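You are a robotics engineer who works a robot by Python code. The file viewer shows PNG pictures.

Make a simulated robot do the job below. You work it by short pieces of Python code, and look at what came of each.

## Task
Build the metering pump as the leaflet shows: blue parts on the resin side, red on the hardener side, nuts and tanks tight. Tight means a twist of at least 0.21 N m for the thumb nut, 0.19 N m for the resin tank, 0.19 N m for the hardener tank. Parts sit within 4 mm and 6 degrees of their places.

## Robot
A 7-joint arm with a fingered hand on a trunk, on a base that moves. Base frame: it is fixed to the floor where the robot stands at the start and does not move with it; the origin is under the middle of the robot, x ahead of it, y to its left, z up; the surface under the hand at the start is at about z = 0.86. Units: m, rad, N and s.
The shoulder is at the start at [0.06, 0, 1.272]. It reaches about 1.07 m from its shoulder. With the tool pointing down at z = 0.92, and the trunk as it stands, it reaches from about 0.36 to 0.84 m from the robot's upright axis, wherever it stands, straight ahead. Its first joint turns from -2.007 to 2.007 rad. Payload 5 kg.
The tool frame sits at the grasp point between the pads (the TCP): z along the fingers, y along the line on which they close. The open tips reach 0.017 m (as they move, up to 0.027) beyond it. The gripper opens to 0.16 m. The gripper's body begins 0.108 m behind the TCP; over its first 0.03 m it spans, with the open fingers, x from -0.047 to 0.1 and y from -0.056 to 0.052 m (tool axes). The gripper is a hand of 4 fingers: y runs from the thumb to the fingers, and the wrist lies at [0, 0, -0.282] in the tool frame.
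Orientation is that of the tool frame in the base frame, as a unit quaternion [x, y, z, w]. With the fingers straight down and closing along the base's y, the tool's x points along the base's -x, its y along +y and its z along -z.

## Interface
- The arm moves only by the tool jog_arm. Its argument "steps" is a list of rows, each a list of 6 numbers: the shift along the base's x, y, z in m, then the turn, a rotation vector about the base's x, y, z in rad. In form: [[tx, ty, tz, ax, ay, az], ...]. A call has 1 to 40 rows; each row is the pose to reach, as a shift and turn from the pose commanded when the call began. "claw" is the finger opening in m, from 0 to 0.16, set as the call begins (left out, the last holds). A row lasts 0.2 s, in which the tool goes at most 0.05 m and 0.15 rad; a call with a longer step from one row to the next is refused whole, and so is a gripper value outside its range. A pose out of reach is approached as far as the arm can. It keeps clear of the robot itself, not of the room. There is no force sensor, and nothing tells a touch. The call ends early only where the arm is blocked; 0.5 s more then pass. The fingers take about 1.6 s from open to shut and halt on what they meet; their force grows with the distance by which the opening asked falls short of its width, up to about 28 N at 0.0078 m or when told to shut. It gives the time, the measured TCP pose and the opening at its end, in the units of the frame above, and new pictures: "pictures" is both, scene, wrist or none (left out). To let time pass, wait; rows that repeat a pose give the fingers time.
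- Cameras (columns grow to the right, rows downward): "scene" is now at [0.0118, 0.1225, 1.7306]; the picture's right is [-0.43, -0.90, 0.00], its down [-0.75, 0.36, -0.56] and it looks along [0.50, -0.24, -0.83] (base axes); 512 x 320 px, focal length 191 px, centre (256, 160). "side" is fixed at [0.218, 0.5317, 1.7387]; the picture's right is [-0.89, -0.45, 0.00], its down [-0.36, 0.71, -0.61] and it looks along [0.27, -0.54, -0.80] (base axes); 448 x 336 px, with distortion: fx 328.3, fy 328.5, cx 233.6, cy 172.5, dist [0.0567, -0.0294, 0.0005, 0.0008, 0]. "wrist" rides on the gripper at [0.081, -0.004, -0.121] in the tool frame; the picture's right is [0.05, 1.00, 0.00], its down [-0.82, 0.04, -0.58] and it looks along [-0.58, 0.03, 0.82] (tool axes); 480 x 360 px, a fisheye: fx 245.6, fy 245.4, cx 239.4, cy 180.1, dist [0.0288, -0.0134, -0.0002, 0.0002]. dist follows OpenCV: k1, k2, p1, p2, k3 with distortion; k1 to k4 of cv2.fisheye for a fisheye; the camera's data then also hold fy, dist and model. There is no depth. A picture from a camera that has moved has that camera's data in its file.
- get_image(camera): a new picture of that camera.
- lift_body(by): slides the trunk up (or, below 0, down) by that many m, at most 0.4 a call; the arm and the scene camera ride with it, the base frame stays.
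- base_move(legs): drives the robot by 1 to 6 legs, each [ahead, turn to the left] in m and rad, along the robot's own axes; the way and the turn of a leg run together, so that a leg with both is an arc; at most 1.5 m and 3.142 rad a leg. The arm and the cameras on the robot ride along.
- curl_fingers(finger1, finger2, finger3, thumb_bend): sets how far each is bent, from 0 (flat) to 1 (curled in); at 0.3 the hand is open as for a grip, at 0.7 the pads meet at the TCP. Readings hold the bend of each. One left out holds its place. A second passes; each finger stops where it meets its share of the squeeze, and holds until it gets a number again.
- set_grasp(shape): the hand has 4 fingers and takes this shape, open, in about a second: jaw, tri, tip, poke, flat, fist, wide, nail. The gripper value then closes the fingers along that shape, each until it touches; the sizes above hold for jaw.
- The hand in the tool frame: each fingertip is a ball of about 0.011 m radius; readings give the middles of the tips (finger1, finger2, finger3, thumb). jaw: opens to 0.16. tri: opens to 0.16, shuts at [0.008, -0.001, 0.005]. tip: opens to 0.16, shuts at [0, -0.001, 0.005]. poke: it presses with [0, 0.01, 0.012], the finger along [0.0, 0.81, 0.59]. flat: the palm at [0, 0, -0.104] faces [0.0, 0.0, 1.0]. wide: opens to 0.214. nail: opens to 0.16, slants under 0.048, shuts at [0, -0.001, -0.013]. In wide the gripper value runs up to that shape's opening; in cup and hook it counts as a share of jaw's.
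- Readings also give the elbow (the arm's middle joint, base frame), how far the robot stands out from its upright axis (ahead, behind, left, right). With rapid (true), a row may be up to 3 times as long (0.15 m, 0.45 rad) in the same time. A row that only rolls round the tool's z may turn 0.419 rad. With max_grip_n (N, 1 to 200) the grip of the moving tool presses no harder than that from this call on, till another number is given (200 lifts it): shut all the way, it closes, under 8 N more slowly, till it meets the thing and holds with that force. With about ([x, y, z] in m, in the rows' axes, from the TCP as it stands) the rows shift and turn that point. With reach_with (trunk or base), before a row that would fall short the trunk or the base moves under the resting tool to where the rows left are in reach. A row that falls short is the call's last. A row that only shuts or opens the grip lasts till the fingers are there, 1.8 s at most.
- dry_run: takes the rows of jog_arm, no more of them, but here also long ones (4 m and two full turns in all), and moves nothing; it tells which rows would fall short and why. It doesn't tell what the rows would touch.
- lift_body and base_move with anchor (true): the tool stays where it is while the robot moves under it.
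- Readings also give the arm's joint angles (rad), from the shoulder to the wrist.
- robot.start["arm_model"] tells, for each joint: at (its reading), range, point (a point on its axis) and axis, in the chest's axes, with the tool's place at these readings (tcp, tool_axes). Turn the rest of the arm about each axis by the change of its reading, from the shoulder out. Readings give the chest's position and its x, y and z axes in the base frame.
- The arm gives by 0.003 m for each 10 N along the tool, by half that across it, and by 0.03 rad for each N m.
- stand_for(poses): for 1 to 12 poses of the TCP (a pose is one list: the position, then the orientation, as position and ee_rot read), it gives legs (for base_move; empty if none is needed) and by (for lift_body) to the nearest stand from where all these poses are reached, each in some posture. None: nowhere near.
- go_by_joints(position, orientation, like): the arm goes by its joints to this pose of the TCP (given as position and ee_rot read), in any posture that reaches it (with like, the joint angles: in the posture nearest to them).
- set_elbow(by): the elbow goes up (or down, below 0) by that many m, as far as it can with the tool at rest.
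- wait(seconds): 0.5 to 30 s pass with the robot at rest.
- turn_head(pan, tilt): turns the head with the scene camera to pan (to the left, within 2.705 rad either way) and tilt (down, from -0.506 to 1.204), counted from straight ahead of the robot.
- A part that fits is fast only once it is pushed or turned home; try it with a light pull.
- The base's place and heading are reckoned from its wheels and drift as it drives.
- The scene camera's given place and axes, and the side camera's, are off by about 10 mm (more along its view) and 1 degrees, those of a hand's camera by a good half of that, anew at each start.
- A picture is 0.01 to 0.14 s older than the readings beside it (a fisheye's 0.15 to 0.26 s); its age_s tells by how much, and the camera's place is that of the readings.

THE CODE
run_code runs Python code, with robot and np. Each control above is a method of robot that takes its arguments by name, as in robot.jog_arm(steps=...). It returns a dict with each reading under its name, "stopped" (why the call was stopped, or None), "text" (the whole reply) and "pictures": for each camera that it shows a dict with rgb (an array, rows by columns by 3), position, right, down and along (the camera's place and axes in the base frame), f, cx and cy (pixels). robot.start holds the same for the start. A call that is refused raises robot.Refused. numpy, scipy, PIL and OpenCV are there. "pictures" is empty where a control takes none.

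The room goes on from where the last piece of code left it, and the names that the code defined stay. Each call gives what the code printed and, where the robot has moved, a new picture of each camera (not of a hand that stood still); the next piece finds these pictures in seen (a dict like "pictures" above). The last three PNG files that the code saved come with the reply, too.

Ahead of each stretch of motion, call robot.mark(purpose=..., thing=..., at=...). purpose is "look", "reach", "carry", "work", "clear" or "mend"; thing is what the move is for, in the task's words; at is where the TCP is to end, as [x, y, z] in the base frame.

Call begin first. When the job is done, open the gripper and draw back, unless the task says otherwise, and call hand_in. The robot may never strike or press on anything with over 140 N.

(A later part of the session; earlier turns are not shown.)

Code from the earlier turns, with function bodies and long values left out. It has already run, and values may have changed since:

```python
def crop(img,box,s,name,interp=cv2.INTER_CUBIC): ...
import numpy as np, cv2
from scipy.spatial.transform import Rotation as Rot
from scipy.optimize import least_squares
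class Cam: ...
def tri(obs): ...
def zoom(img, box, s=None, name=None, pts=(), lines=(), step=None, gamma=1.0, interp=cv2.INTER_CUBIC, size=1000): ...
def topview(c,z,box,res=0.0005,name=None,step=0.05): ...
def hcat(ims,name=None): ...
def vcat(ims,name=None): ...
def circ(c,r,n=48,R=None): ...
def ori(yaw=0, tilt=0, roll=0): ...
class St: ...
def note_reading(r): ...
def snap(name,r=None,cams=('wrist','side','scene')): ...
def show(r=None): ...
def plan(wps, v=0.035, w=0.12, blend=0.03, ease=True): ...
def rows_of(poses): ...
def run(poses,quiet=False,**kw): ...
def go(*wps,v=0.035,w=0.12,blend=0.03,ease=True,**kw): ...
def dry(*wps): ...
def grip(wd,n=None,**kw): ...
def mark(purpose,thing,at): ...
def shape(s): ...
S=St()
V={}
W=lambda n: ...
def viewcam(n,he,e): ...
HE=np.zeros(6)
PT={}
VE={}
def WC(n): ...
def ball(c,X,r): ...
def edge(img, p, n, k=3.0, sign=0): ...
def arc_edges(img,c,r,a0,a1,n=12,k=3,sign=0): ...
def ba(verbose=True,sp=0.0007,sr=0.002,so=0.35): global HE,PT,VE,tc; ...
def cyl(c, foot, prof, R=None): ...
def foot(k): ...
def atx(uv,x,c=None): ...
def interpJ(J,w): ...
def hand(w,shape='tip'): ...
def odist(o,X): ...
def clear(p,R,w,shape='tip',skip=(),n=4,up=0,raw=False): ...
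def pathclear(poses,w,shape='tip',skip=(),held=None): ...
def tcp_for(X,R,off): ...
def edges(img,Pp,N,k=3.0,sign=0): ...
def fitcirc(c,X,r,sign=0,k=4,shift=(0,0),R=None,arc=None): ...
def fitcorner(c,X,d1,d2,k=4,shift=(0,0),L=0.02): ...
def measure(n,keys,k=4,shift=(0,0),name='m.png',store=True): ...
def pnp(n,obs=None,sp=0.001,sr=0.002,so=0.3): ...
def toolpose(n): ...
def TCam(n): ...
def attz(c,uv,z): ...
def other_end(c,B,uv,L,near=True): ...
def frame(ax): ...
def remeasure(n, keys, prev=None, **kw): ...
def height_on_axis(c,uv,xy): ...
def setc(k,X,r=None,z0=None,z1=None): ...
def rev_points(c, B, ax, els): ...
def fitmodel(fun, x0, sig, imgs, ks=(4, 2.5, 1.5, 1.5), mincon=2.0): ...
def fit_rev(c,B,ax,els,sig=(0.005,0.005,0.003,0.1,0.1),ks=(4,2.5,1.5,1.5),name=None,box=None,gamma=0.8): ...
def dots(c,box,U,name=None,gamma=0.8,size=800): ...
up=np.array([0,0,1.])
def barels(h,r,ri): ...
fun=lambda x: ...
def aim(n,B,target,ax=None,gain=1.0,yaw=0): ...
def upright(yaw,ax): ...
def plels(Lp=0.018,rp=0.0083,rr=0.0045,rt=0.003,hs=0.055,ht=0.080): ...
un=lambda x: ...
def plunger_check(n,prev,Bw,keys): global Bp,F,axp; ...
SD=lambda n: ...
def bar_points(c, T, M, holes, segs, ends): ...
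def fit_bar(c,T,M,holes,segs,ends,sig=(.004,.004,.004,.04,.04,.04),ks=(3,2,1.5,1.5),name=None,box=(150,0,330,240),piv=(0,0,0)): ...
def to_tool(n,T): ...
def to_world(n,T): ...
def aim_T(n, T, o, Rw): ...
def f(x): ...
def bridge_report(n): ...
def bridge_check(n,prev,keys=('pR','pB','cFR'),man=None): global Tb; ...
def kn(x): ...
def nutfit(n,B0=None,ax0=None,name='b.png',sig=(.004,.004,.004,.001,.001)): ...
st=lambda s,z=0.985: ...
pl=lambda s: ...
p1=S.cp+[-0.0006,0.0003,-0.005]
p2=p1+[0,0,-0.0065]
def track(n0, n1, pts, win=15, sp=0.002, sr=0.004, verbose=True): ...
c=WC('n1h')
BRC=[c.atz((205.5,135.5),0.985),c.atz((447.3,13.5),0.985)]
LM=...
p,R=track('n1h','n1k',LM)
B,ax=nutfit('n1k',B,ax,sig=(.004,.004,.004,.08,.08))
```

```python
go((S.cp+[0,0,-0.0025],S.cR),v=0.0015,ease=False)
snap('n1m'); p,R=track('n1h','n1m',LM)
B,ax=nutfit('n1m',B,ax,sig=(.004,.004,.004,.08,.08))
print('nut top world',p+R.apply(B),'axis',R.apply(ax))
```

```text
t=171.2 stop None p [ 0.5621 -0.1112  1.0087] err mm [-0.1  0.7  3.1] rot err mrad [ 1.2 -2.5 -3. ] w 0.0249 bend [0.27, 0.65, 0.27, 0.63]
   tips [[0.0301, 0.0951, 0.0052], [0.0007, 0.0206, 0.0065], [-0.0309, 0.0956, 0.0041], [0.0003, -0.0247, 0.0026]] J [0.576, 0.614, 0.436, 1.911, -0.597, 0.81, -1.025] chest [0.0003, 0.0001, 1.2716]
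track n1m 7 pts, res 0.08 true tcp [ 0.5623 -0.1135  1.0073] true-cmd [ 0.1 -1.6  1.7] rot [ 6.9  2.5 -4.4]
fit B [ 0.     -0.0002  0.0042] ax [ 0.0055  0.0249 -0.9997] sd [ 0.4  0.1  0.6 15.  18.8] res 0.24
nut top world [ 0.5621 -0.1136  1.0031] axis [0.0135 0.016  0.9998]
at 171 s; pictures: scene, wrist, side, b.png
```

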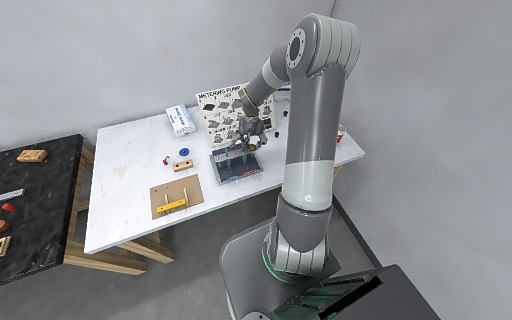

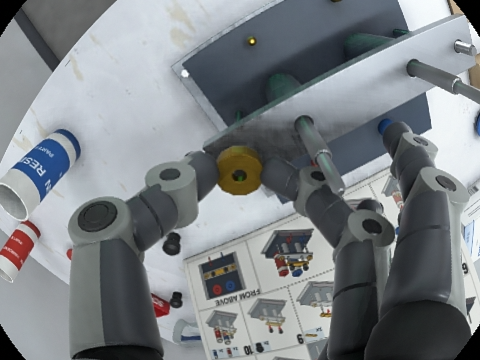

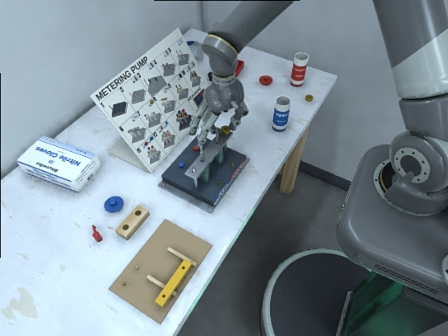

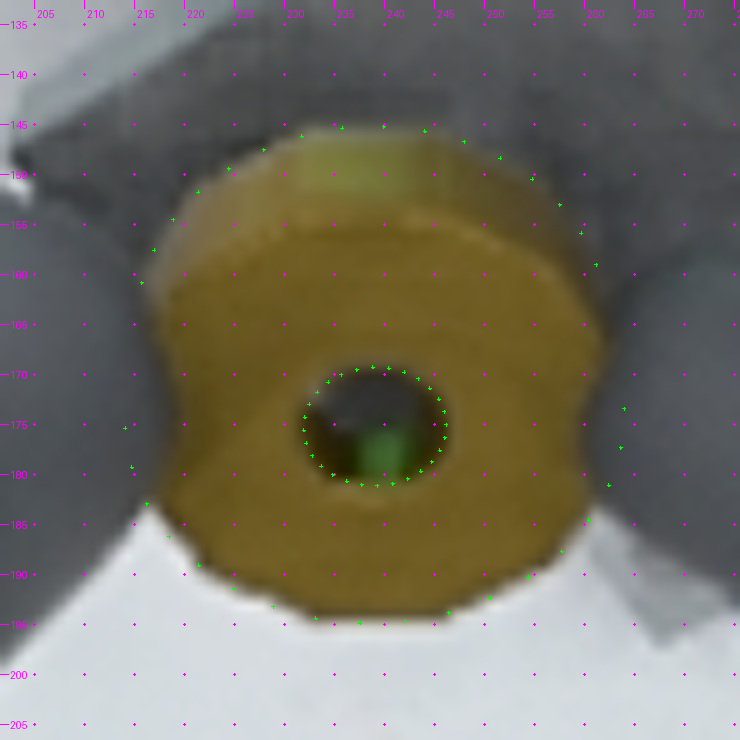

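```python
def yaw_now():
    v=S.cR.apply([0,1,0]); return np.degrees(np.arctan2(v[1],v[0]))-90
def twist(deg,dz=0,w=0.25,dxy=(0,0),**kw):
    n=int(np.ceil(abs(np.radians(deg))/w))+1; t=np.arange(1,n+1)/n; 
    e=np.cumsum(np.minimum(1,np.minimum(np.arange(1,n+1),np.arange(n,0,-1))/2.)); e=e/e[-1]
    return run([(S.cp+np.array([dxy[0],dxy[1],dz])*f,Rot.from_euler('z',deg*f,degrees=True)*S.cR) for f in e],**kw)
mark('work','thumb nut',S.cp)
try:
    twist(-112,0,0.25)
except robot.Refused as e:
    print('refused',e); twist(-112,0,0.145)
snap('n1n'); c=WC('n1n')
zoom(c,(0,0,480,360),2,'a.png',step=20,pts=[c.proj(PT[k]) for k in('pR','pB','cBR','cBB','cFR','cFB','sB','sR','nR','nB')])
B,ax=nutfit('n1n',B,ax,sig=(.004,.004,.004,.08,.08))
```

```text
t=173.4 stop None p [ 0.5618 -0.1134  1.0072] err mm [-0.4 -1.5  1.6] rot err mrad [-6.2 -7.9 -6. ] w 0.0247 bend [0.27, 0.64, 0.27, 0.63]
   tips [[0.0301, 0.0951, 0.0052], [0.0004, 0.0229, 0.0064], [-0.0309, 0.0956, 0.0041], [-0.0004, -0.0237, 0.0028]] J [0.201, 0.569, -0.021, 1.916, -0.185, 0.754, 0.63] chest [0.0001, -0.0, 1.2715]
fit B [-0.0003  0.0015  0.0045] ax [ 0.0018  0.0119 -0.9999] sd [ 0.4  0.1  0.5 14.8 16.3] res 0.17
at 173 s; pictures: scene, wrist, side, a.png, b.png
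```

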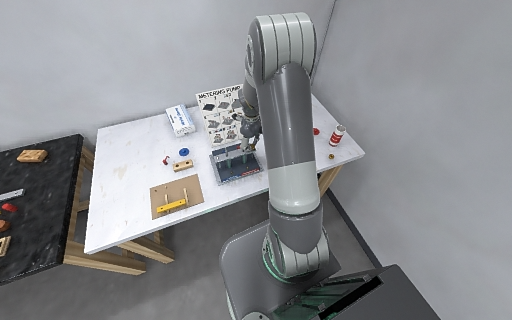

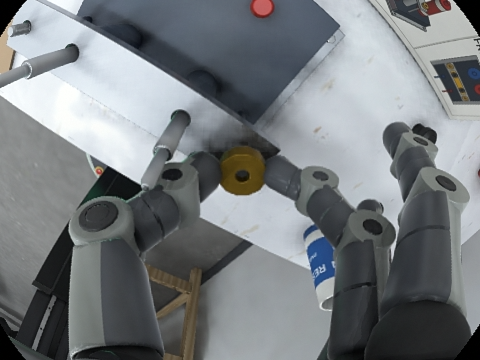

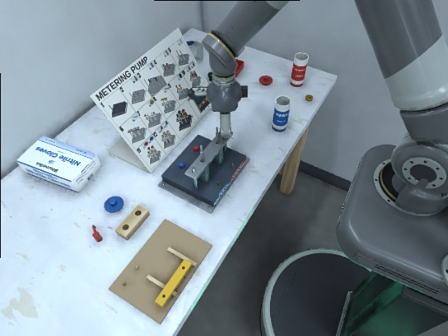

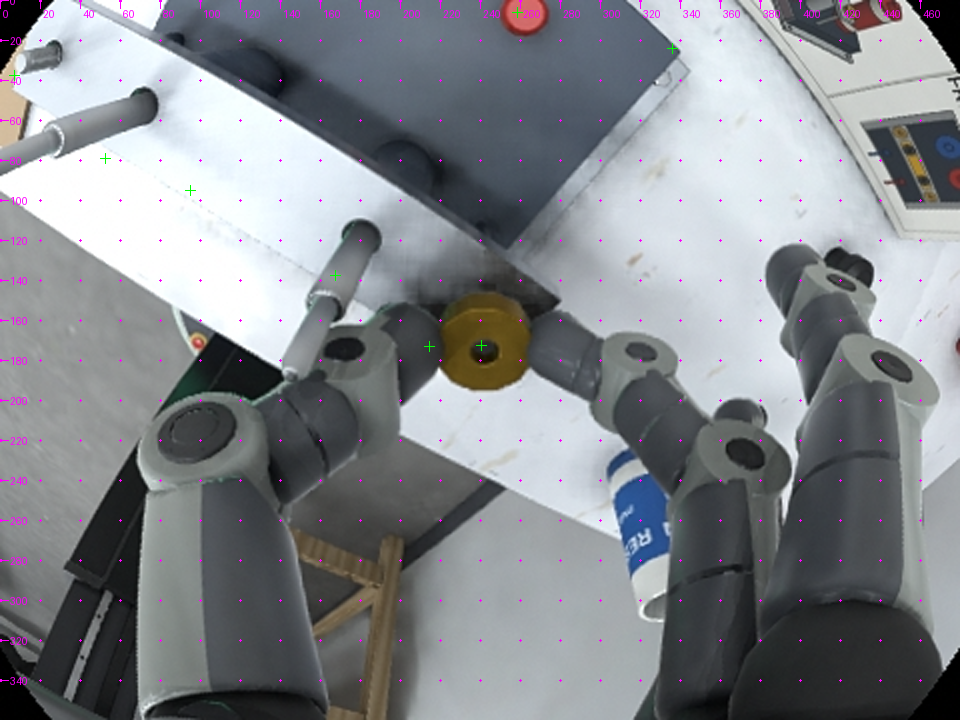

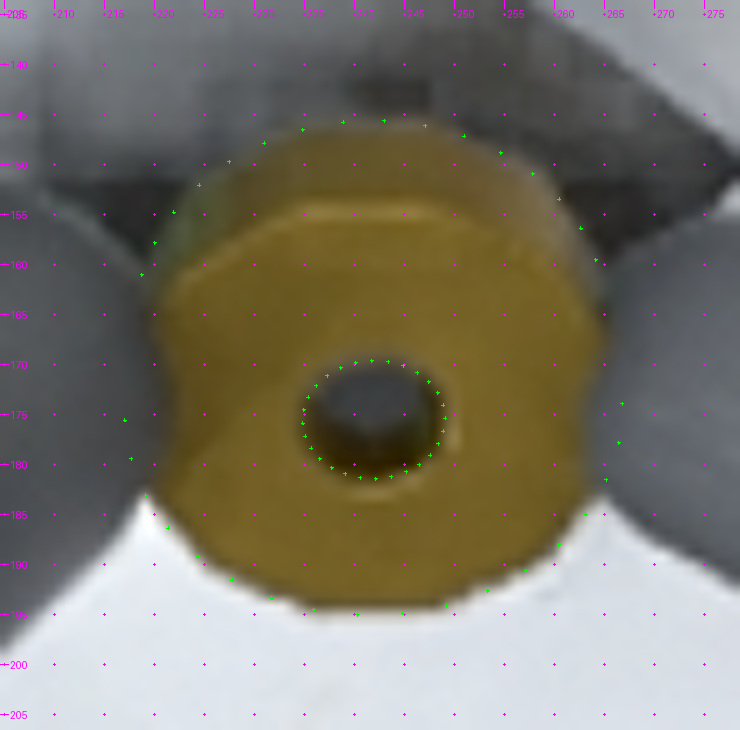

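```python
def arc(deg,dz=0,w=0.25,dxy=(0,0),p0=None,R0_=None):
    p0=S.cp if p0 is None else p0; R0_=S.cR if R0_ is None else R0_
    n=int(np.ceil(abs(np.radians(deg))/w))+1
    e=np.cumsum(np.minimum(1,np.minimum(np.arange(1,n+1),np.arange(n,0,-1))/2.)); e=e/e[-1]
    return [(p0+np.array([dxy[0],dxy[1],dz])*f,Rot.from_euler('z',deg*f,degrees=True)*R0_) for f in e]
def back(deg,wd,dz=0,w=0.33,dxy=(0,0),**kw): return run([(S.cp.copy(),S.cR)]+arc(deg,dz,w,dxy),claw=wd,**kw)
def stroke(deg,N,dz=0,w=0.25,dxy=(0,0),**kw): return run([(S.cp.copy(),S.cR)]+arc(deg,dz,w,dxy),claw=0.0,max_grip_n=N,**kw)
back(113,0.042)
snap('n1o'); B,ax=nutfit('n1o',B,[0,0,-1.],name='a.png'); print(yaw_now())
p,R=track('n1h','n1o',LM); print('nut top world',p+R.apply(B))
```

```text
t=176.2 stop None p [ 0.5626 -0.111   1.0058] err mm [0.4 0.9 0.2] rot err mrad [-3.2  3.2  2.9] w 0.0418 bend [0.02, 0.59, 0.02, 0.59]
   tips [[0.0303, 0.1244, -0.0152], [0.0001, 0.0315, 0.0069], [-0.0298, 0.124, -0.0158], [0.0006, -0.0341, 0.0042]] J [0.576, 0.625, 0.442, 1.911, -0.614, 0.81, -1.033] chest [0.0005, -0.0, 1.2734]
fit B [-0.0006 -0.0003  0.0023] ax [-0.      0.0001 -1.    ] sd [0.3 0.1 0.5 1.  1. ] res 0.19
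-37.00000000000001
track n1o 9 pts, res 0.08 true tcp [ 0.5616 -0.1131  1.0055] true-cmd [-0.6 -1.2 -0.1] rot [  5.    7.2 -34.8]
nut top world [ 0.5619 -0.1137  1.0032]
at 176 s; pictures: scene, wrist, side, a.png
```

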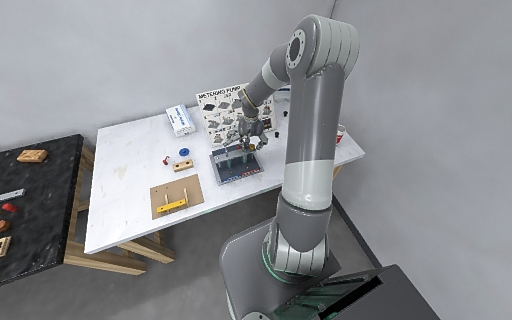

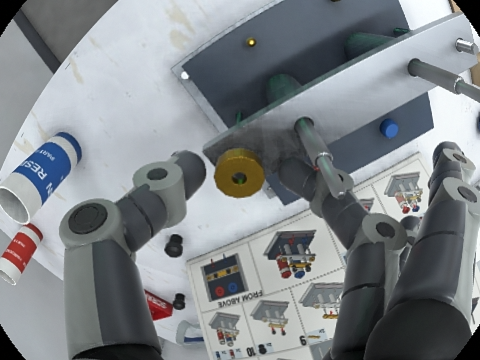

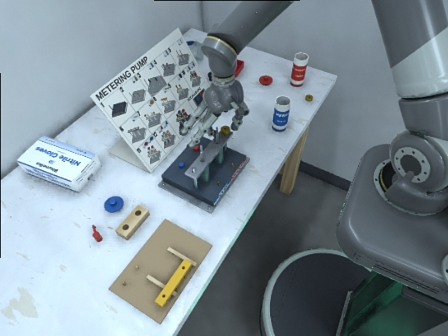

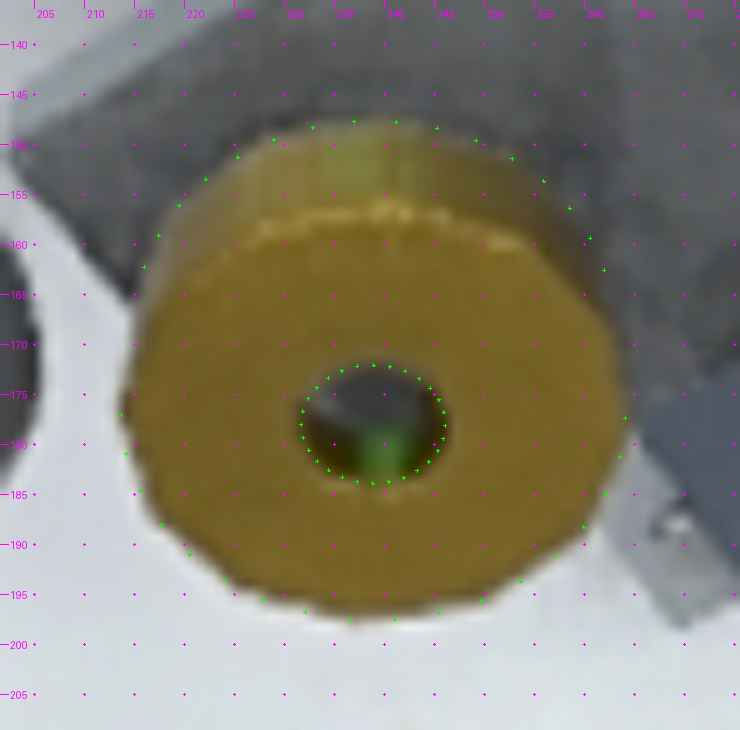

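```python
robot.get_image(camera='wrist'); snap('n1o2')
p,R=track('n1h','n1o2',LM)
ims=[]
for n,cy in(('n1k',174),('n1m',175.2),('n1n',175.5),('n1o2',178)):
    cx=242 if n=='n1n' else 239
    im=W(n).rgb.astype(float); im=np.clip(im*2.2,0,255).astype(np.uint8)
    ims.append(zoom(im,(cx-11,cy-10,cx+11,cy+10),14,step=5))
hcat(ims,'a.png')
hcat([zoom(SD(n),(212,116,240,144),12,step=0,gamma=0.8) for n in('n1k','n1n','n1o2')],'b.png')
```

```text
track n1o2 9 pts, res 0.08 true tcp [ 0.5616 -0.1131  1.0055] true-cmd [-0.6 -1.2 -0.1] rot [  5.    7.2 -35. ]
at 176 s; pictures: a.png, b.png
```

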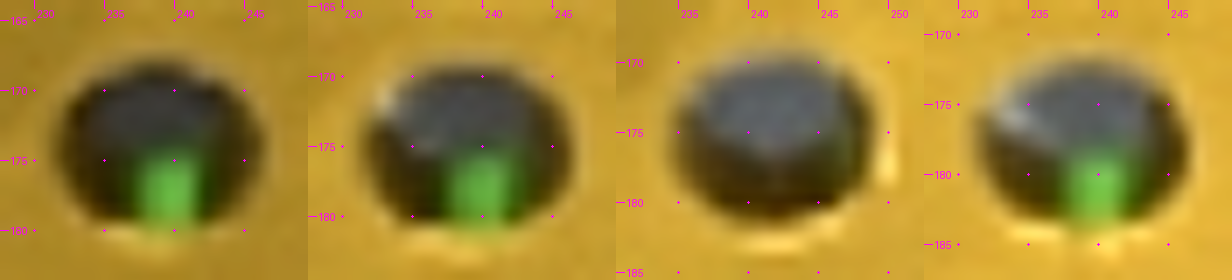

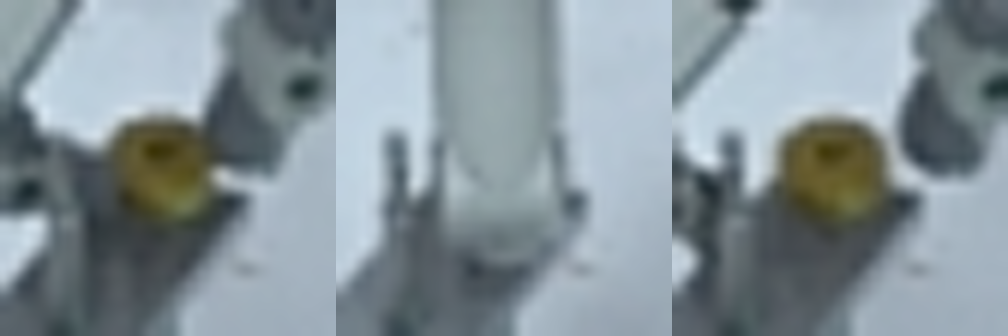

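```python
def bore(ns,name='a.png',half=30,s=8,gain=1.6):
    ims=[]
    for n in ns:
        im=np.clip(W(n).rgb.astype(float)*gain,0,255).astype(np.uint8); ims.append(zoom(im,(240-half,174-half,240+half,174+half),s,step=5 if s>=8 else 10))
    return hcat(ims,name)
stroke(-114,14,-0.0005)
snap('n1p'); B2,_=nutfit('n1p',B,[0,0,-1.],name=None)
back(114,0.042,0.0)
snap('n1q'); B,ax=nutfit('n1q',B,[0,0,-1.],name=None)
p,R=track('n1h','n1q',LM); print('nut top world',p+R.apply(B))
bore(['n1o2','n1p','n1q'])
```

```text
t=179.5 stop None p [ 0.5628 -0.1133  1.0045] err mm [ 0.6 -1.4 -0.6] rot err mrad [ 0.  0. -5.] w 0.0227 bend [0.26, 0.64, 0.26, 0.64]
   tips [[0.0298, 0.0953, 0.0044], [0.0006, 0.0222, 0.0068], [-0.0293, 0.0952, 0.0047], [-0.0005, -0.0231, 0.0038]] J [0.209, 0.576, -0.012, 1.911, -0.187, 0.759, 0.646] chest [0.0004, -0.0002, 1.272]
fit B [-0.0015  0.001   0.0025] ax [ 0.  0. -1.] sd [0.4 0.1 0.6 1.  1. ] res 0.23
t=182.6 stop None p [ 0.5609 -0.1115  1.0038] err mm [-1.3  0.4 -1.3] rot err mrad [-1.3  2.5  6.7] w 0.0427 bend [0.02, 0.59, 0.02, 0.59]
   tips [[0.0303, 0.1245, -0.0157], [0.0, 0.0324, 0.0061], [-0.0301, 0.1245, -0.0143], [-0.0004, -0.0335, 0.0039]] J [0.586, 0.625, 0.452, 1.913, -0.621, 0.812, -1.031] chest [0.0002, 0.0001, 1.272]
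fit B [-0.0009 -0.0001  0.0015] ax [-0.  0. -1.] sd [0.3 0.1 0.5 1.  1. ] res 0.19
track n1q 9 pts, res 0.15 true tcp [ 0.5614 -0.1133  1.0039] true-cmd [-0.8 -1.4 -1.2] rot [ 5.6  5.8 -0.4]
nut top world [ 0.5621 -0.1139  1.0024]
at 183 s; pictures: scene, wrist, side, a.png
```

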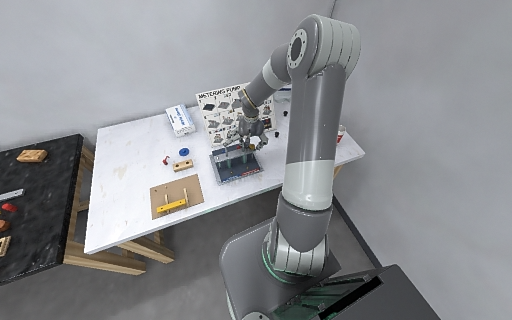

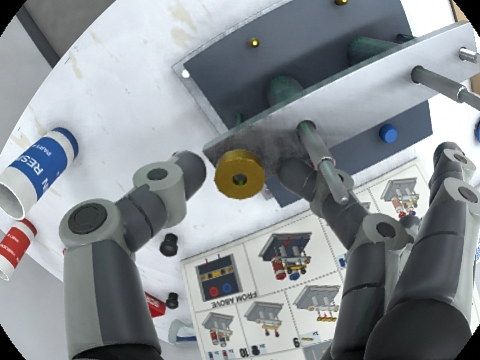

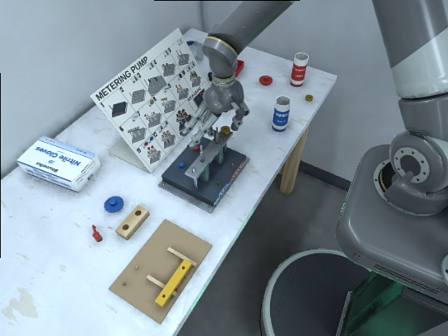

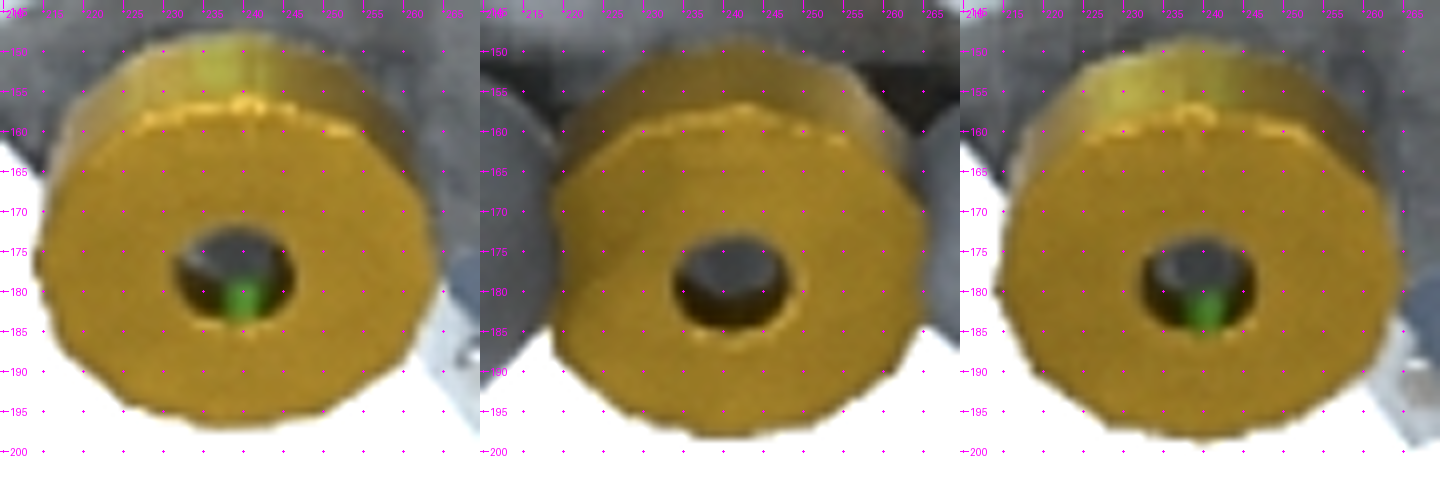

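```python
def nutangle(n,B):
    # phase of the twelve corners round the nut's top, in the tool frame and in the world (deg, modulo 30)
    t=TCam(n); a=np.radians(np.r_[np.arange(110,251,1.5)]); u=np.stack([np.cos(a),np.sin(a),0*a],1)
    Pp=t.proj(B+u*0.0146); P2=t.proj(B+u*0.0156); N=P2-Pp; sc=np.linalg.norm(N,axis=1); N/=sc[:,None]
    d,mx=edges(t.rgb,Pp,N,2.5); r=d/sc; w=np.minimum(mx/15,1)
    A=np.stack([np.ones_like(a),np.cos(a),np.sin(a),np.cos(2*a),np.sin(2*a),np.cos(12*a),np.sin(12*a)],1)
    s=least_squares(lambda x:(A@x-r)*w,np.zeros(7),loss='soft_l1',f_scale=0.15).x
    ph=np.degrees(np.arctan2(s[6],s[5]))/12
    p,R=toolpose(n); v=R.apply([np.cos(np.radians(ph)),np.sin(np.radians(ph)),0])
    return round(ph%30,1),round(np.degrees(np.arctan2(v[1],v[0]))%30,1),round(float(np.hypot(s[5],s[6])),2)
print(nutangle('n1o2',np.array([-0.0006,-0.0003,0.0023])),nutangle('n1q',B))
cnt=0
def cycle(tag,N=14,dz=0,deg=114,ref='n1h'):
    global B
    stroke(-deg,N,dz); snap(tag+'e'); B2,_=nutfit(tag+'e',B,[0,0,-1.],name=None); print('  end, corner phase',nutangle(tag+'e',B2))
    back(deg,0.042,0.0,quiet=True); snap(tag); B,_=nutfit(tag,B,[0,0,-1.],name=None)
    p,R=track(ref,tag,LM); print('  nut top world',p+R.apply(B),'corner phase',nutangle(tag,B))
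cycle('n1r',dz=0.0003); cycle('n1s')
vcat([bore(['n1q','n1re','n1r'],None,s=7),bore(['n1r','n1se','n1s'],None,s=7)],'a.png')
```

```text
(np.float64(1.4), np.float64(19.6), 0.15) (np.float64(25.4), np.float64(27.6), 0.14)
t=185.7 stop None p [ 0.5633 -0.1119  1.0045] err mm [ 1.1  0.  -0.9] rot err mrad [-6.7 -5.9 -7. ] w 0.0236 bend [0.28, 0.64, 0.27, 0.64]
   tips [[0.0304, 0.0938, 0.0049], [-0.0001, 0.0213, 0.0059], [-0.0299, 0.0941, 0.0043], [0.0006, -0.0239, 0.0038]] J [0.215, 0.576, -0.003, 1.915, -0.197, 0.749, 0.663] chest [0.0006, 0.0, 1.2722]
fit B [-0.0015  0.0011  0.0021] ax [ 0. -0. -1.] sd [0.4 0.1 0.5 1.  1. ] res 0.18
  end, corner phase (np.float64(20.4), np.float64(8.2), 0.18)
fit B [-0.0001  0.0004  0.0017] ax [ 0.  0. -1.] sd [0.3 0.1 0.4 1.  1. ] res 0.18
track n1r 9 pts, res 0.09 true tcp [ 0.5613 -0.1137  1.0043] true-cmd [-0.9 -1.8 -1.1] rot [ 6.3  7.  -8. ]
  nut top world [ 0.5616 -0.1135  1.0026] corner phase (np.float64(14.5), np.float64(8.1), 0.21)
t=192.1 stop None p [ 0.5626 -0.1122  1.0037] err mm [ 0.4 -0.3 -1.7] rot err mrad [-4.8 -5.4 -5. ] w 0.0249 bend [0.27, 0.64, 0.24, 0.64]
   tips [[0.0298, 0.0947, 0.0039], [-0.0001, 0.0223, 0.0054], [-0.0309, 0.0972, 0.0035], [-0.0006, -0.0237, 0.0046]] J [0.202, 0.576, -0.019, 1.916, -0.18, 0.747, 0.646] chest [0.001, -0.0005, 1.2729]
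fit B [-0.0011  0.0014  0.0027] ax [ 0.0001  0.     -1.    ] sd [0.4 0.1 0.5 1.  1. ] res 0.21
  end, corner phase (np.float64(12.8), np.float64(16.0), 0.2)
fit B [-0.0006 -0.0008  0.0027] ax [-0.  0. -1.] sd [0.3 0.1 0.5 1.  1. ] res 0.20
track n1s 9 pts, res 0.13 true tcp [ 0.5619 -0.1127  1.0046] true-cmd [-0.3 -0.8 -0.8] rot [3.1 0.7 2.9]
  nut top world [ 0.5619 -0.1138  1.0019] corner phase (np.float64(6.8), np.float64(16.3), 0.16)
at 195 s; pictures: scene, wrist, side, a.png
```

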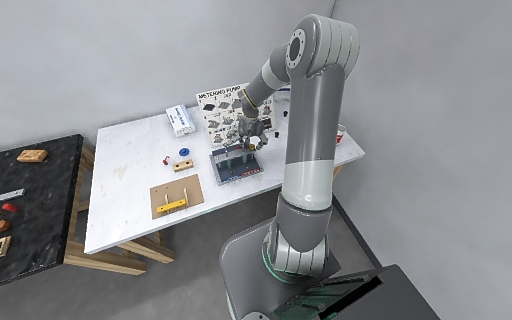

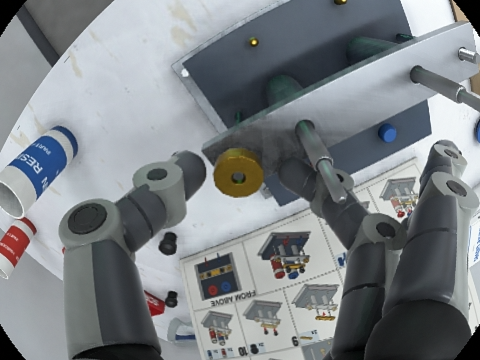

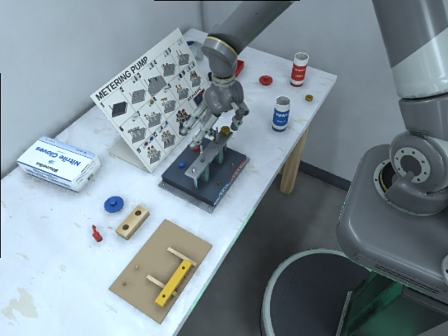

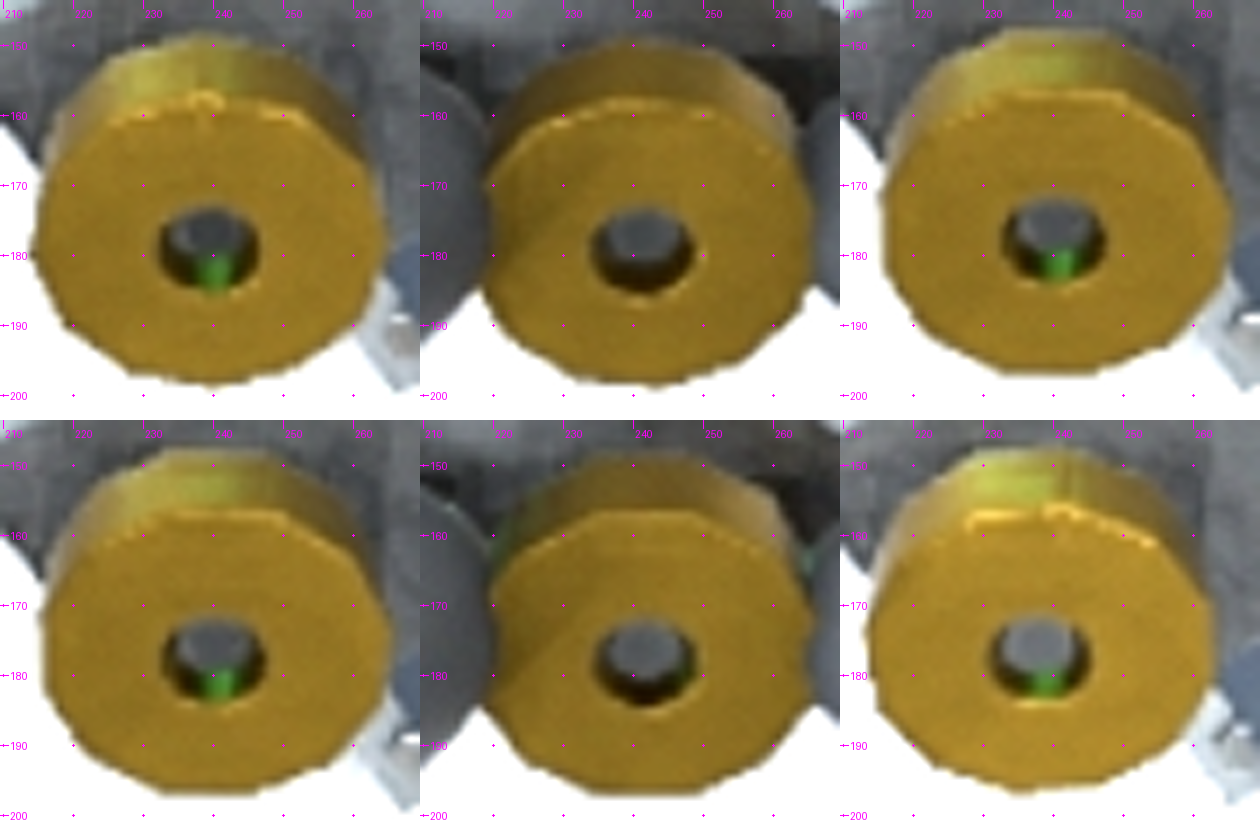

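```python
import io,contextlib
def quiet(f,*a,**k):
    with contextlib.redirect_stdout(io.StringIO()): return f(*a,**k)
def rundown(tag,ph,maxn,N=14,deg=114,ref='n1h',dz=0):
    global B
    for i in range(maxn):
        n='%s%d'%(tag,i); p_tool=ph[0]
        stroke(-deg,N,dz,w=0.3,quiet=True); snap(n+'e'); B2,_=quiet(nutfit,n+'e',B,[0,0,-1.],name=None); pe=nutangle(n+'e',B2)
        e=(S.R*S.cR.inv()).as_rotvec()*1000; dph=(pe[1]-ph[1])%30
        print(n,'end: B',np.round(B2*1000,1),'phase',pe[:2],'shift %.1f'%dph,'rot err',np.round(e,1),'w',S.r['width'],'tips',S.r['fingertips'][1],S.r['fingertips'][3],'stop',S.r['stopped'])
        want=(-deg+2.5)%30
        if abs((dph-want+15)%30-15)>4.5 or e[2]>2 or S.r['stopped']: return n+'e',False
        back(deg,0.042,0.0,w=0.36,quiet=True); snap(n); B,_=quiet(nutfit,n,B,[0,0,-1.],name=None)
        p,R=track(ref,n,LM,verbose=False); ph=nutangle(n,B); print('    open: tcp z %.4f nut top'%p[2],p+R.apply(B),'phase',ph[:2])
    return n,True
last,free=rundown('n1t',nutangle('n1s',B),4)
bore(['n1s',last],s=10)
```

```text
n1t0 end: B [-1.2  0.9  3.8] phase (np.float64(28.4), np.float64(0.2)) shift 13.9 rot err [ 1.  -3.9 -8.9] w 0.024 tips [0.0008, 0.0212, 0.0065] [0.0001, -0.0249, 0.0034] stop None
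at 198 s; pictures: scene, wrist, side, a.png
```

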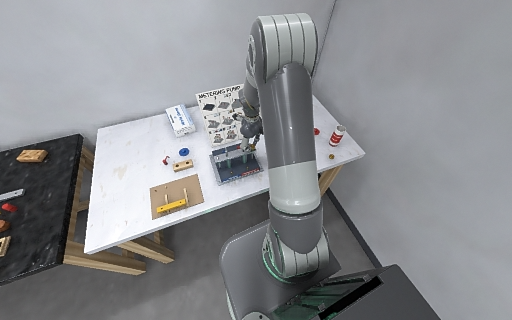

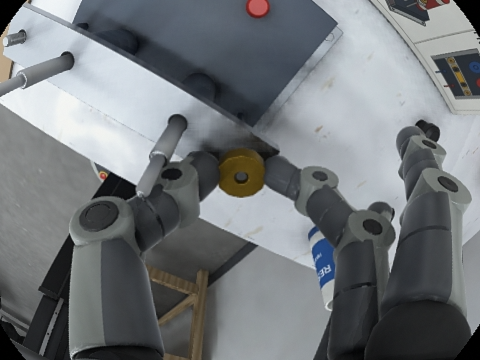

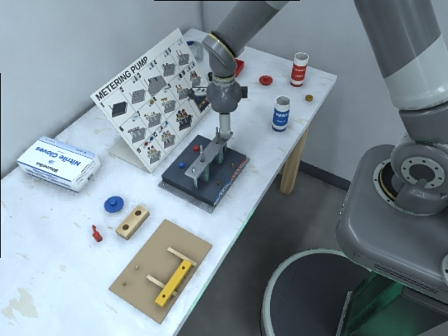

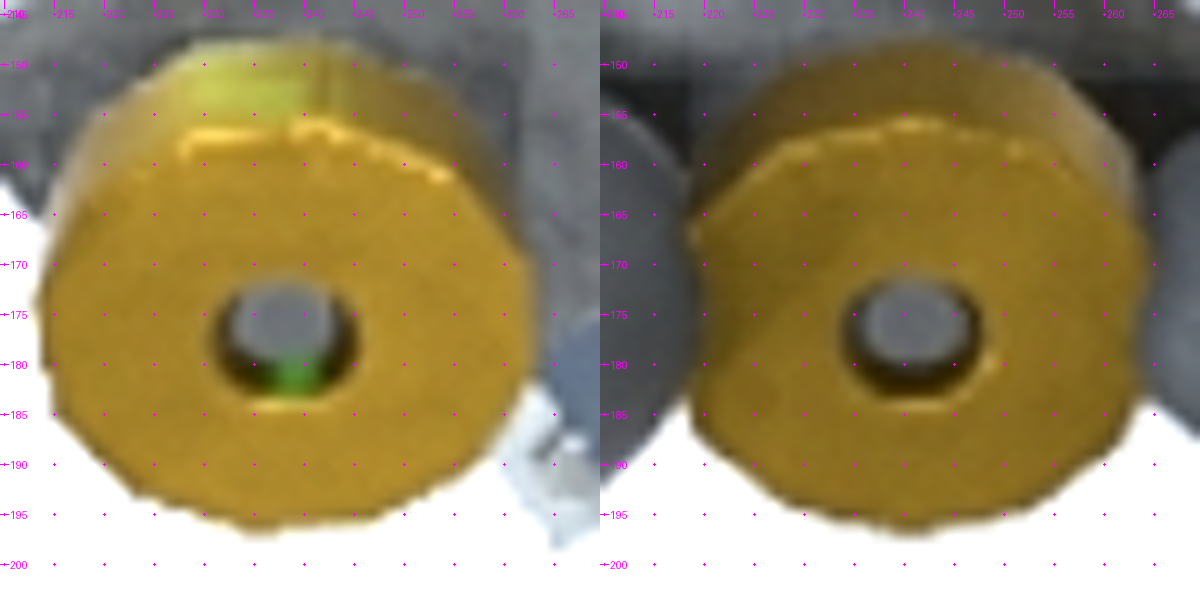

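```python
def rundown(tag,maxn,N=14,deg=114,ref='n1h',dz=0,first_back=True,ph=None):
    global B
    for i in range(maxn):
        n='%s%d'%(tag,i)
        if i or first_back:
            back(deg,0.042,dz,w=0.36,quiet=True); snap(n); B,_=quiet(nutfit,n,B,[0,0,-1.],name=None)
            p,R=track(ref,n,LM,verbose=False); ph=nutangle(n,B); print(n,'open: tcp z %.4f nut top'%p[2],p+R.apply(B),'phase',ph[0],ph[1])
        stroke(-deg,N,0,w=0.3,quiet=True); snap(n+'e'); B2,_=quiet(nutfit,n+'e',B,[0,0,-1.],name=None); pe=nutangle(n+'e',B2)
        e=(S.R*S.cR.inv()).as_rotvec()*1000; dph=(pe[1]-ph[1])%30
        print('    end: B',np.round(B2*1000,1),'phase',pe[0],pe[1],'shift %.1f'%dph,'rot err',np.round(e,1),'w',S.r['width'],'tips',S.r['fingertips'][1],S.r['fingertips'][3],'stop',S.r['stopped'])
        if not 5<(dph+deg-114)%30<16.5 or e[2]>2 or S.r['stopped']: return n+'e',False
    return n+'e',True
last,free=rundown('n1u',3)
bore(['n1t0e',last],s=10)
```

```text
n1u0 open: tcp z 1.0026 nut top [ 0.5634 -0.1137  0.9993] phase 21.6 29.7
    end: B [-1.6  1.2  4. ] phase 18.9 10.0 shift 10.3 rot err [-0.4 -6.3 -3.1] w 0.0249 tips [0.0, 0.0219, 0.0059] [0.0002, -0.0244, 0.0036] stop None
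n1u1 open: tcp z 1.0047 nut top [ 0.5623 -0.1139  1.0009] phase 11.1 10.0
    end: B [-1.9  0.9  4.7] phase 4.9 23.6 shift 13.6 rot err [ -0.9  -4.4 -10.8] w 0.0259 tips [-0.0006, 0.0221, 0.0064] [0.0003, -0.025, 0.0026] stop None
n1u2 open: tcp z 1.0042 nut top [ 0.5628 -0.1142  0.9993] phase 29.1 22.8
    end: B [-1.8  1.2  4.7] phase 25.4 3.3 shift 10.5 rot err [-2.9 -4.9 -7. ] w 0.0235 tips [-0.0001, 0.0219, 0.0071] [-0.0003, -0.0237, 0.0038] stop None
at 216 s; pictures: scene, wrist, side, a.png
```

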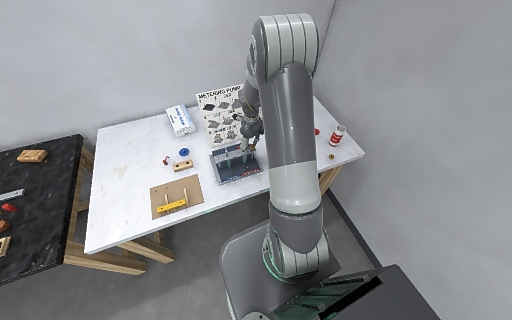

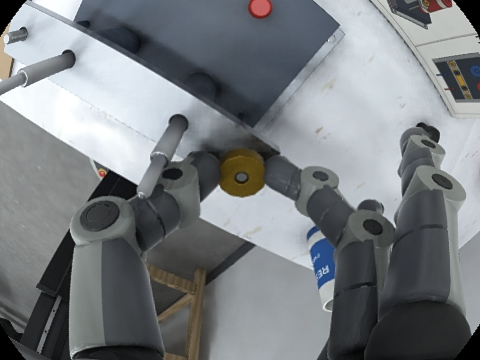

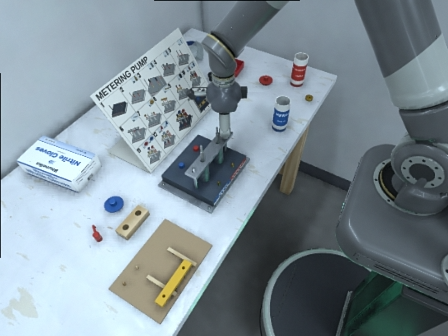

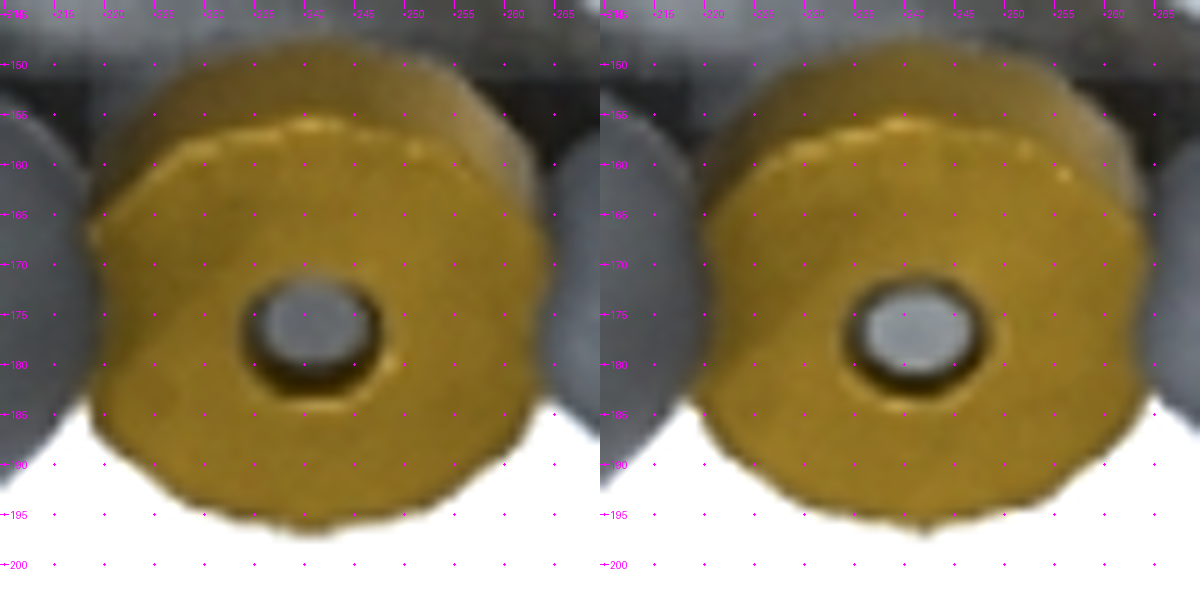

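```python
last,free=rundown('n1v',4)
bore(['n1u2e',last],s=10)
```

```text
n1v0 open: tcp z 1.0044 nut top [ 0.5625 -0.1141  0.9994] phase 18.5 4.5
    end: B [-2.2  1.5  5. ] phase 11.1 17.6 shift 13.1 rot err [ 1.5 -5.8 -7. ] w 0.0246 tips [-0.0005, 0.0214, 0.0059] [-0.0004, -0.0237, 0.0042] stop None
n1v1 open: tcp z 1.0046 nut top [ 0.5626 -0.1145  0.9987] phase 6.7 16.3
    end: B [-1.7  0.4  5.2] phase 28.8 29.9 shift 13.6 rot err [ 0.   0.  -8.9] w 0.0266 tips [0.0005, 0.0208, 0.0059] [0.0001, -0.0247, 0.0033] stop None
n1v2 open: tcp z 1.0045 nut top [ 0.5625 -0.1141  0.9985] phase 23.1 29.9
    end: B [-2.1  1.9  5.7] phase 19.2 9.2 shift 9.3 rot err [ 0.1 -8.2 -8.9] w 0.0234 tips [0.0002, 0.0225, 0.0056] [0.0002, -0.0237, 0.0045] stop None
n1v3 open: tcp z 1.0048 nut top [ 0.562 -0.114  0.999] phase 12.9 10.0
    end: B [-2.3  1.2  6.7] phase 7.2 21.3 shift 11.3 rot err [  1.9   0.5 -10.8] w 0.023 tips [-0.0006, 0.0224, 0.0072] [0.0004, -0.0246, 0.0042] stop None
at 240 s; pictures: scene, wrist, side, a.png
```

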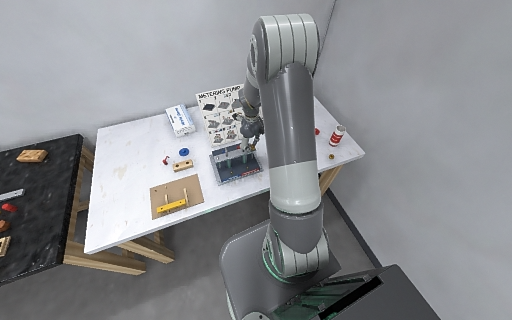

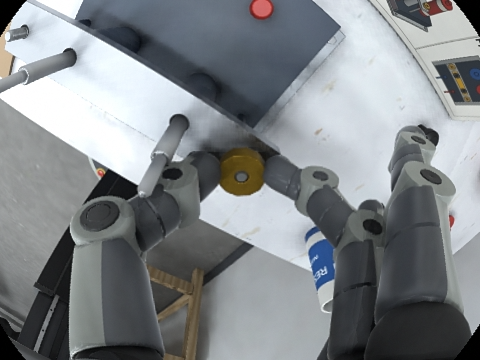

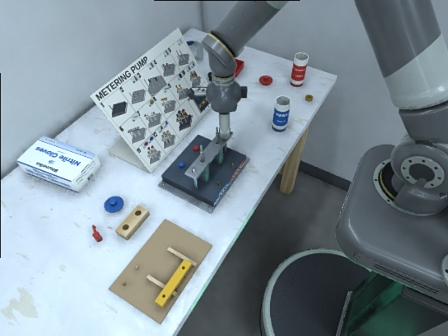

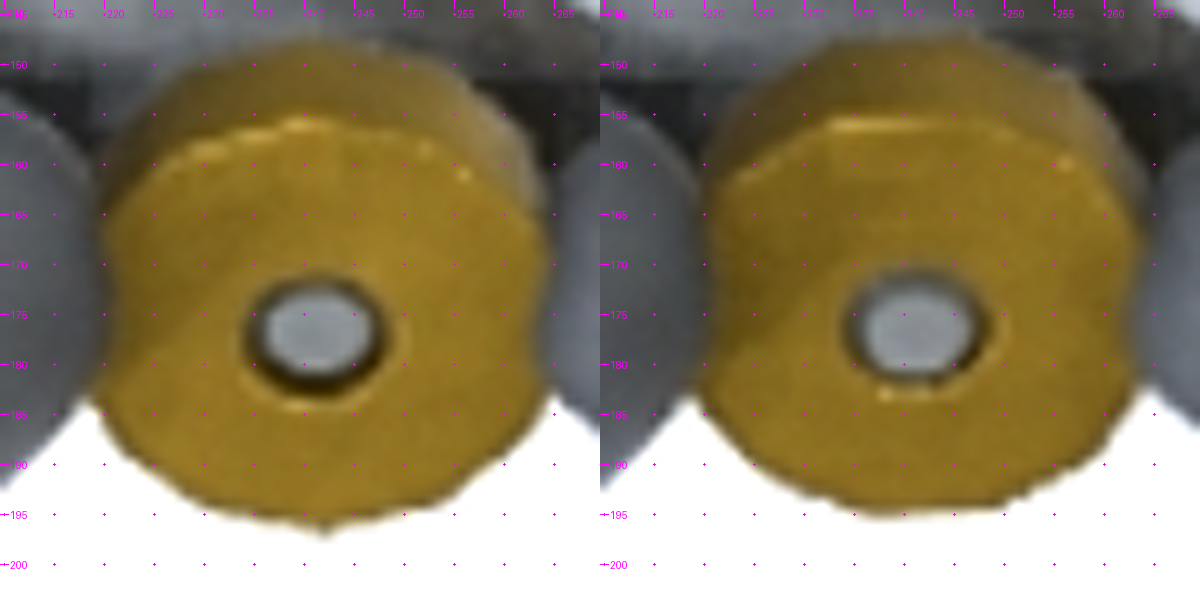

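```python
back(114,0.042,-0.0007,w=0.36,dxy=(0,-0.0008),quiet=True); snap('n1w'); B,_=quiet(nutfit,'n1w',B,[0,0,-1.],name=None)
p,R=track('n1h','n1w',LM); ph=nutangle('n1w',B); print(B,p+R.apply(B),ph)
last,free=rundown('n1x',3,first_back=False,ph=ph)
bore(['n1v3e',last],s=10)
```

```text
track n1w 8 pts, res 0.09 true tcp [ 0.5617 -0.113   1.0033] true-cmd [-0.5 -0.3 -1.4] rot [ 6.6  0.7 -1.7]
[-0.001  -0.0004  0.0054] [ 0.5623 -0.1139  0.9979] (np.float64(3.7), np.float64(19.2), 0.13)
    end: B [-1.2  0.8  6.2] phase 28.0 0.5 shift 11.3 rot err [ 2.9 -3.4 -8.9] w 0.0252 tips [-0.0001, 0.0219, 0.0063] [0.0005, -0.0251, 0.0043] stop None
n1x1 open: tcp z 1.0036 nut top [ 0.5619 -0.1138  0.9982] phase 21.2 29.3
    end: B [-0.9  0.8  6. ] phase 17.6 11.2 shift 11.9 rot err [-0.9 -4.4 -7. ] w 0.0251 tips [-0.0007, 0.0219, 0.006] [-0.0005, -0.0245, 0.0044] stop None
n1x2 open: tcp z 1.0036 nut top [ 0.562  -0.1138  0.9972] phase 8.9 14.2
    end: B [-1.2  1.1  6.4] phase 5.5 23.3 shift 9.1 rot err [-4.8 -5.4 -7. ] w 0.0245 tips [-0.0009, 0.0227, 0.0064] [0.0008, -0.0239, 0.0043] stop None
at 258 s; pictures: scene, wrist, side, a.png
```

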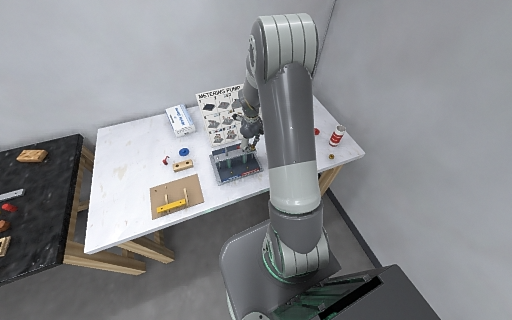

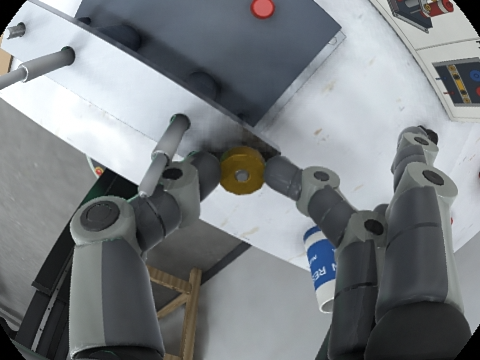

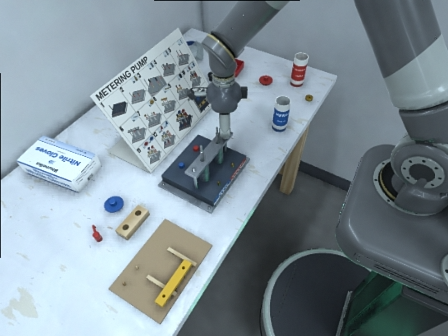

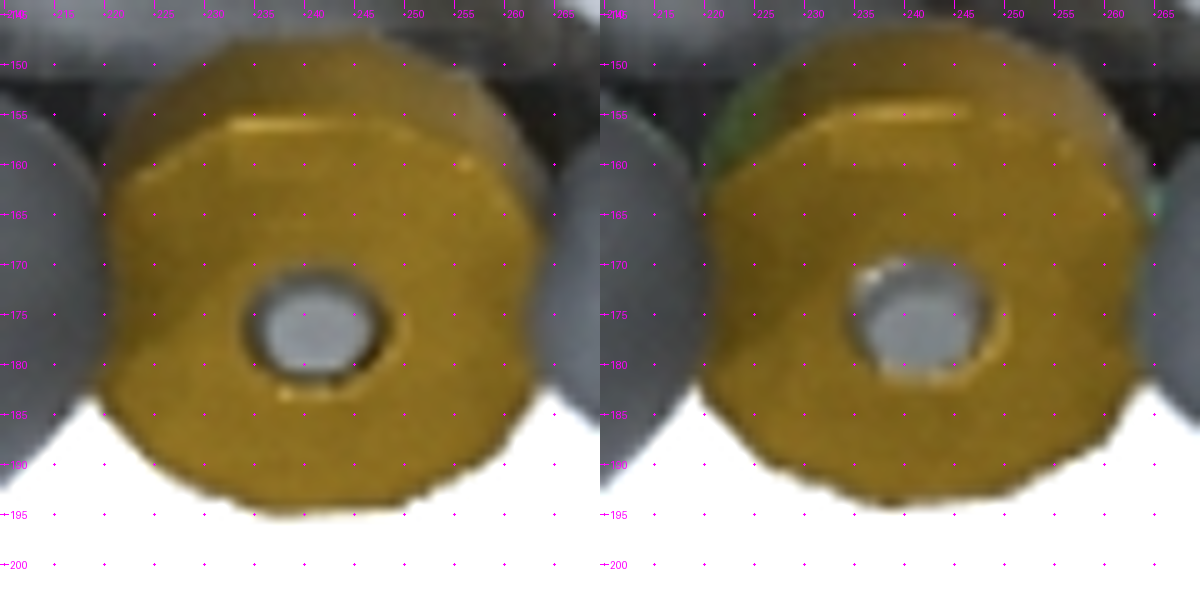

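```python
last,free=rundown('n1y',2,N=18,dz=-0.0003)
bore(['n1x2e',last],s=10)
```

```text
n1y0 open: tcp z 1.0032 nut top [ 0.5623 -0.114   0.9958] phase 29.7 22.5
    end: B [-1.2  1.1  5.8] phase 29.4 29.3 shift 6.8 rot err [-2.4  1.4 -7. ] w 0.0252 tips [-0.0002, 0.0223, 0.0063] [0.0002, -0.0237, 0.0039] stop None
n1y1 open: tcp z 1.0020 nut top [ 0.5616 -0.1141  0.9957] phase 22.3 28.8
    end: B [-0.2  0.6  5.5] phase 25.5 3.0 shift 4.2 rot err [ -0.9  -4.4 -10.8] w 0.0257 tips [0.0006, 0.021, 0.0059] [0.0006, -0.0251, 0.0024] stop None
at 269 s; pictures: scene, wrist, side, a.png
```

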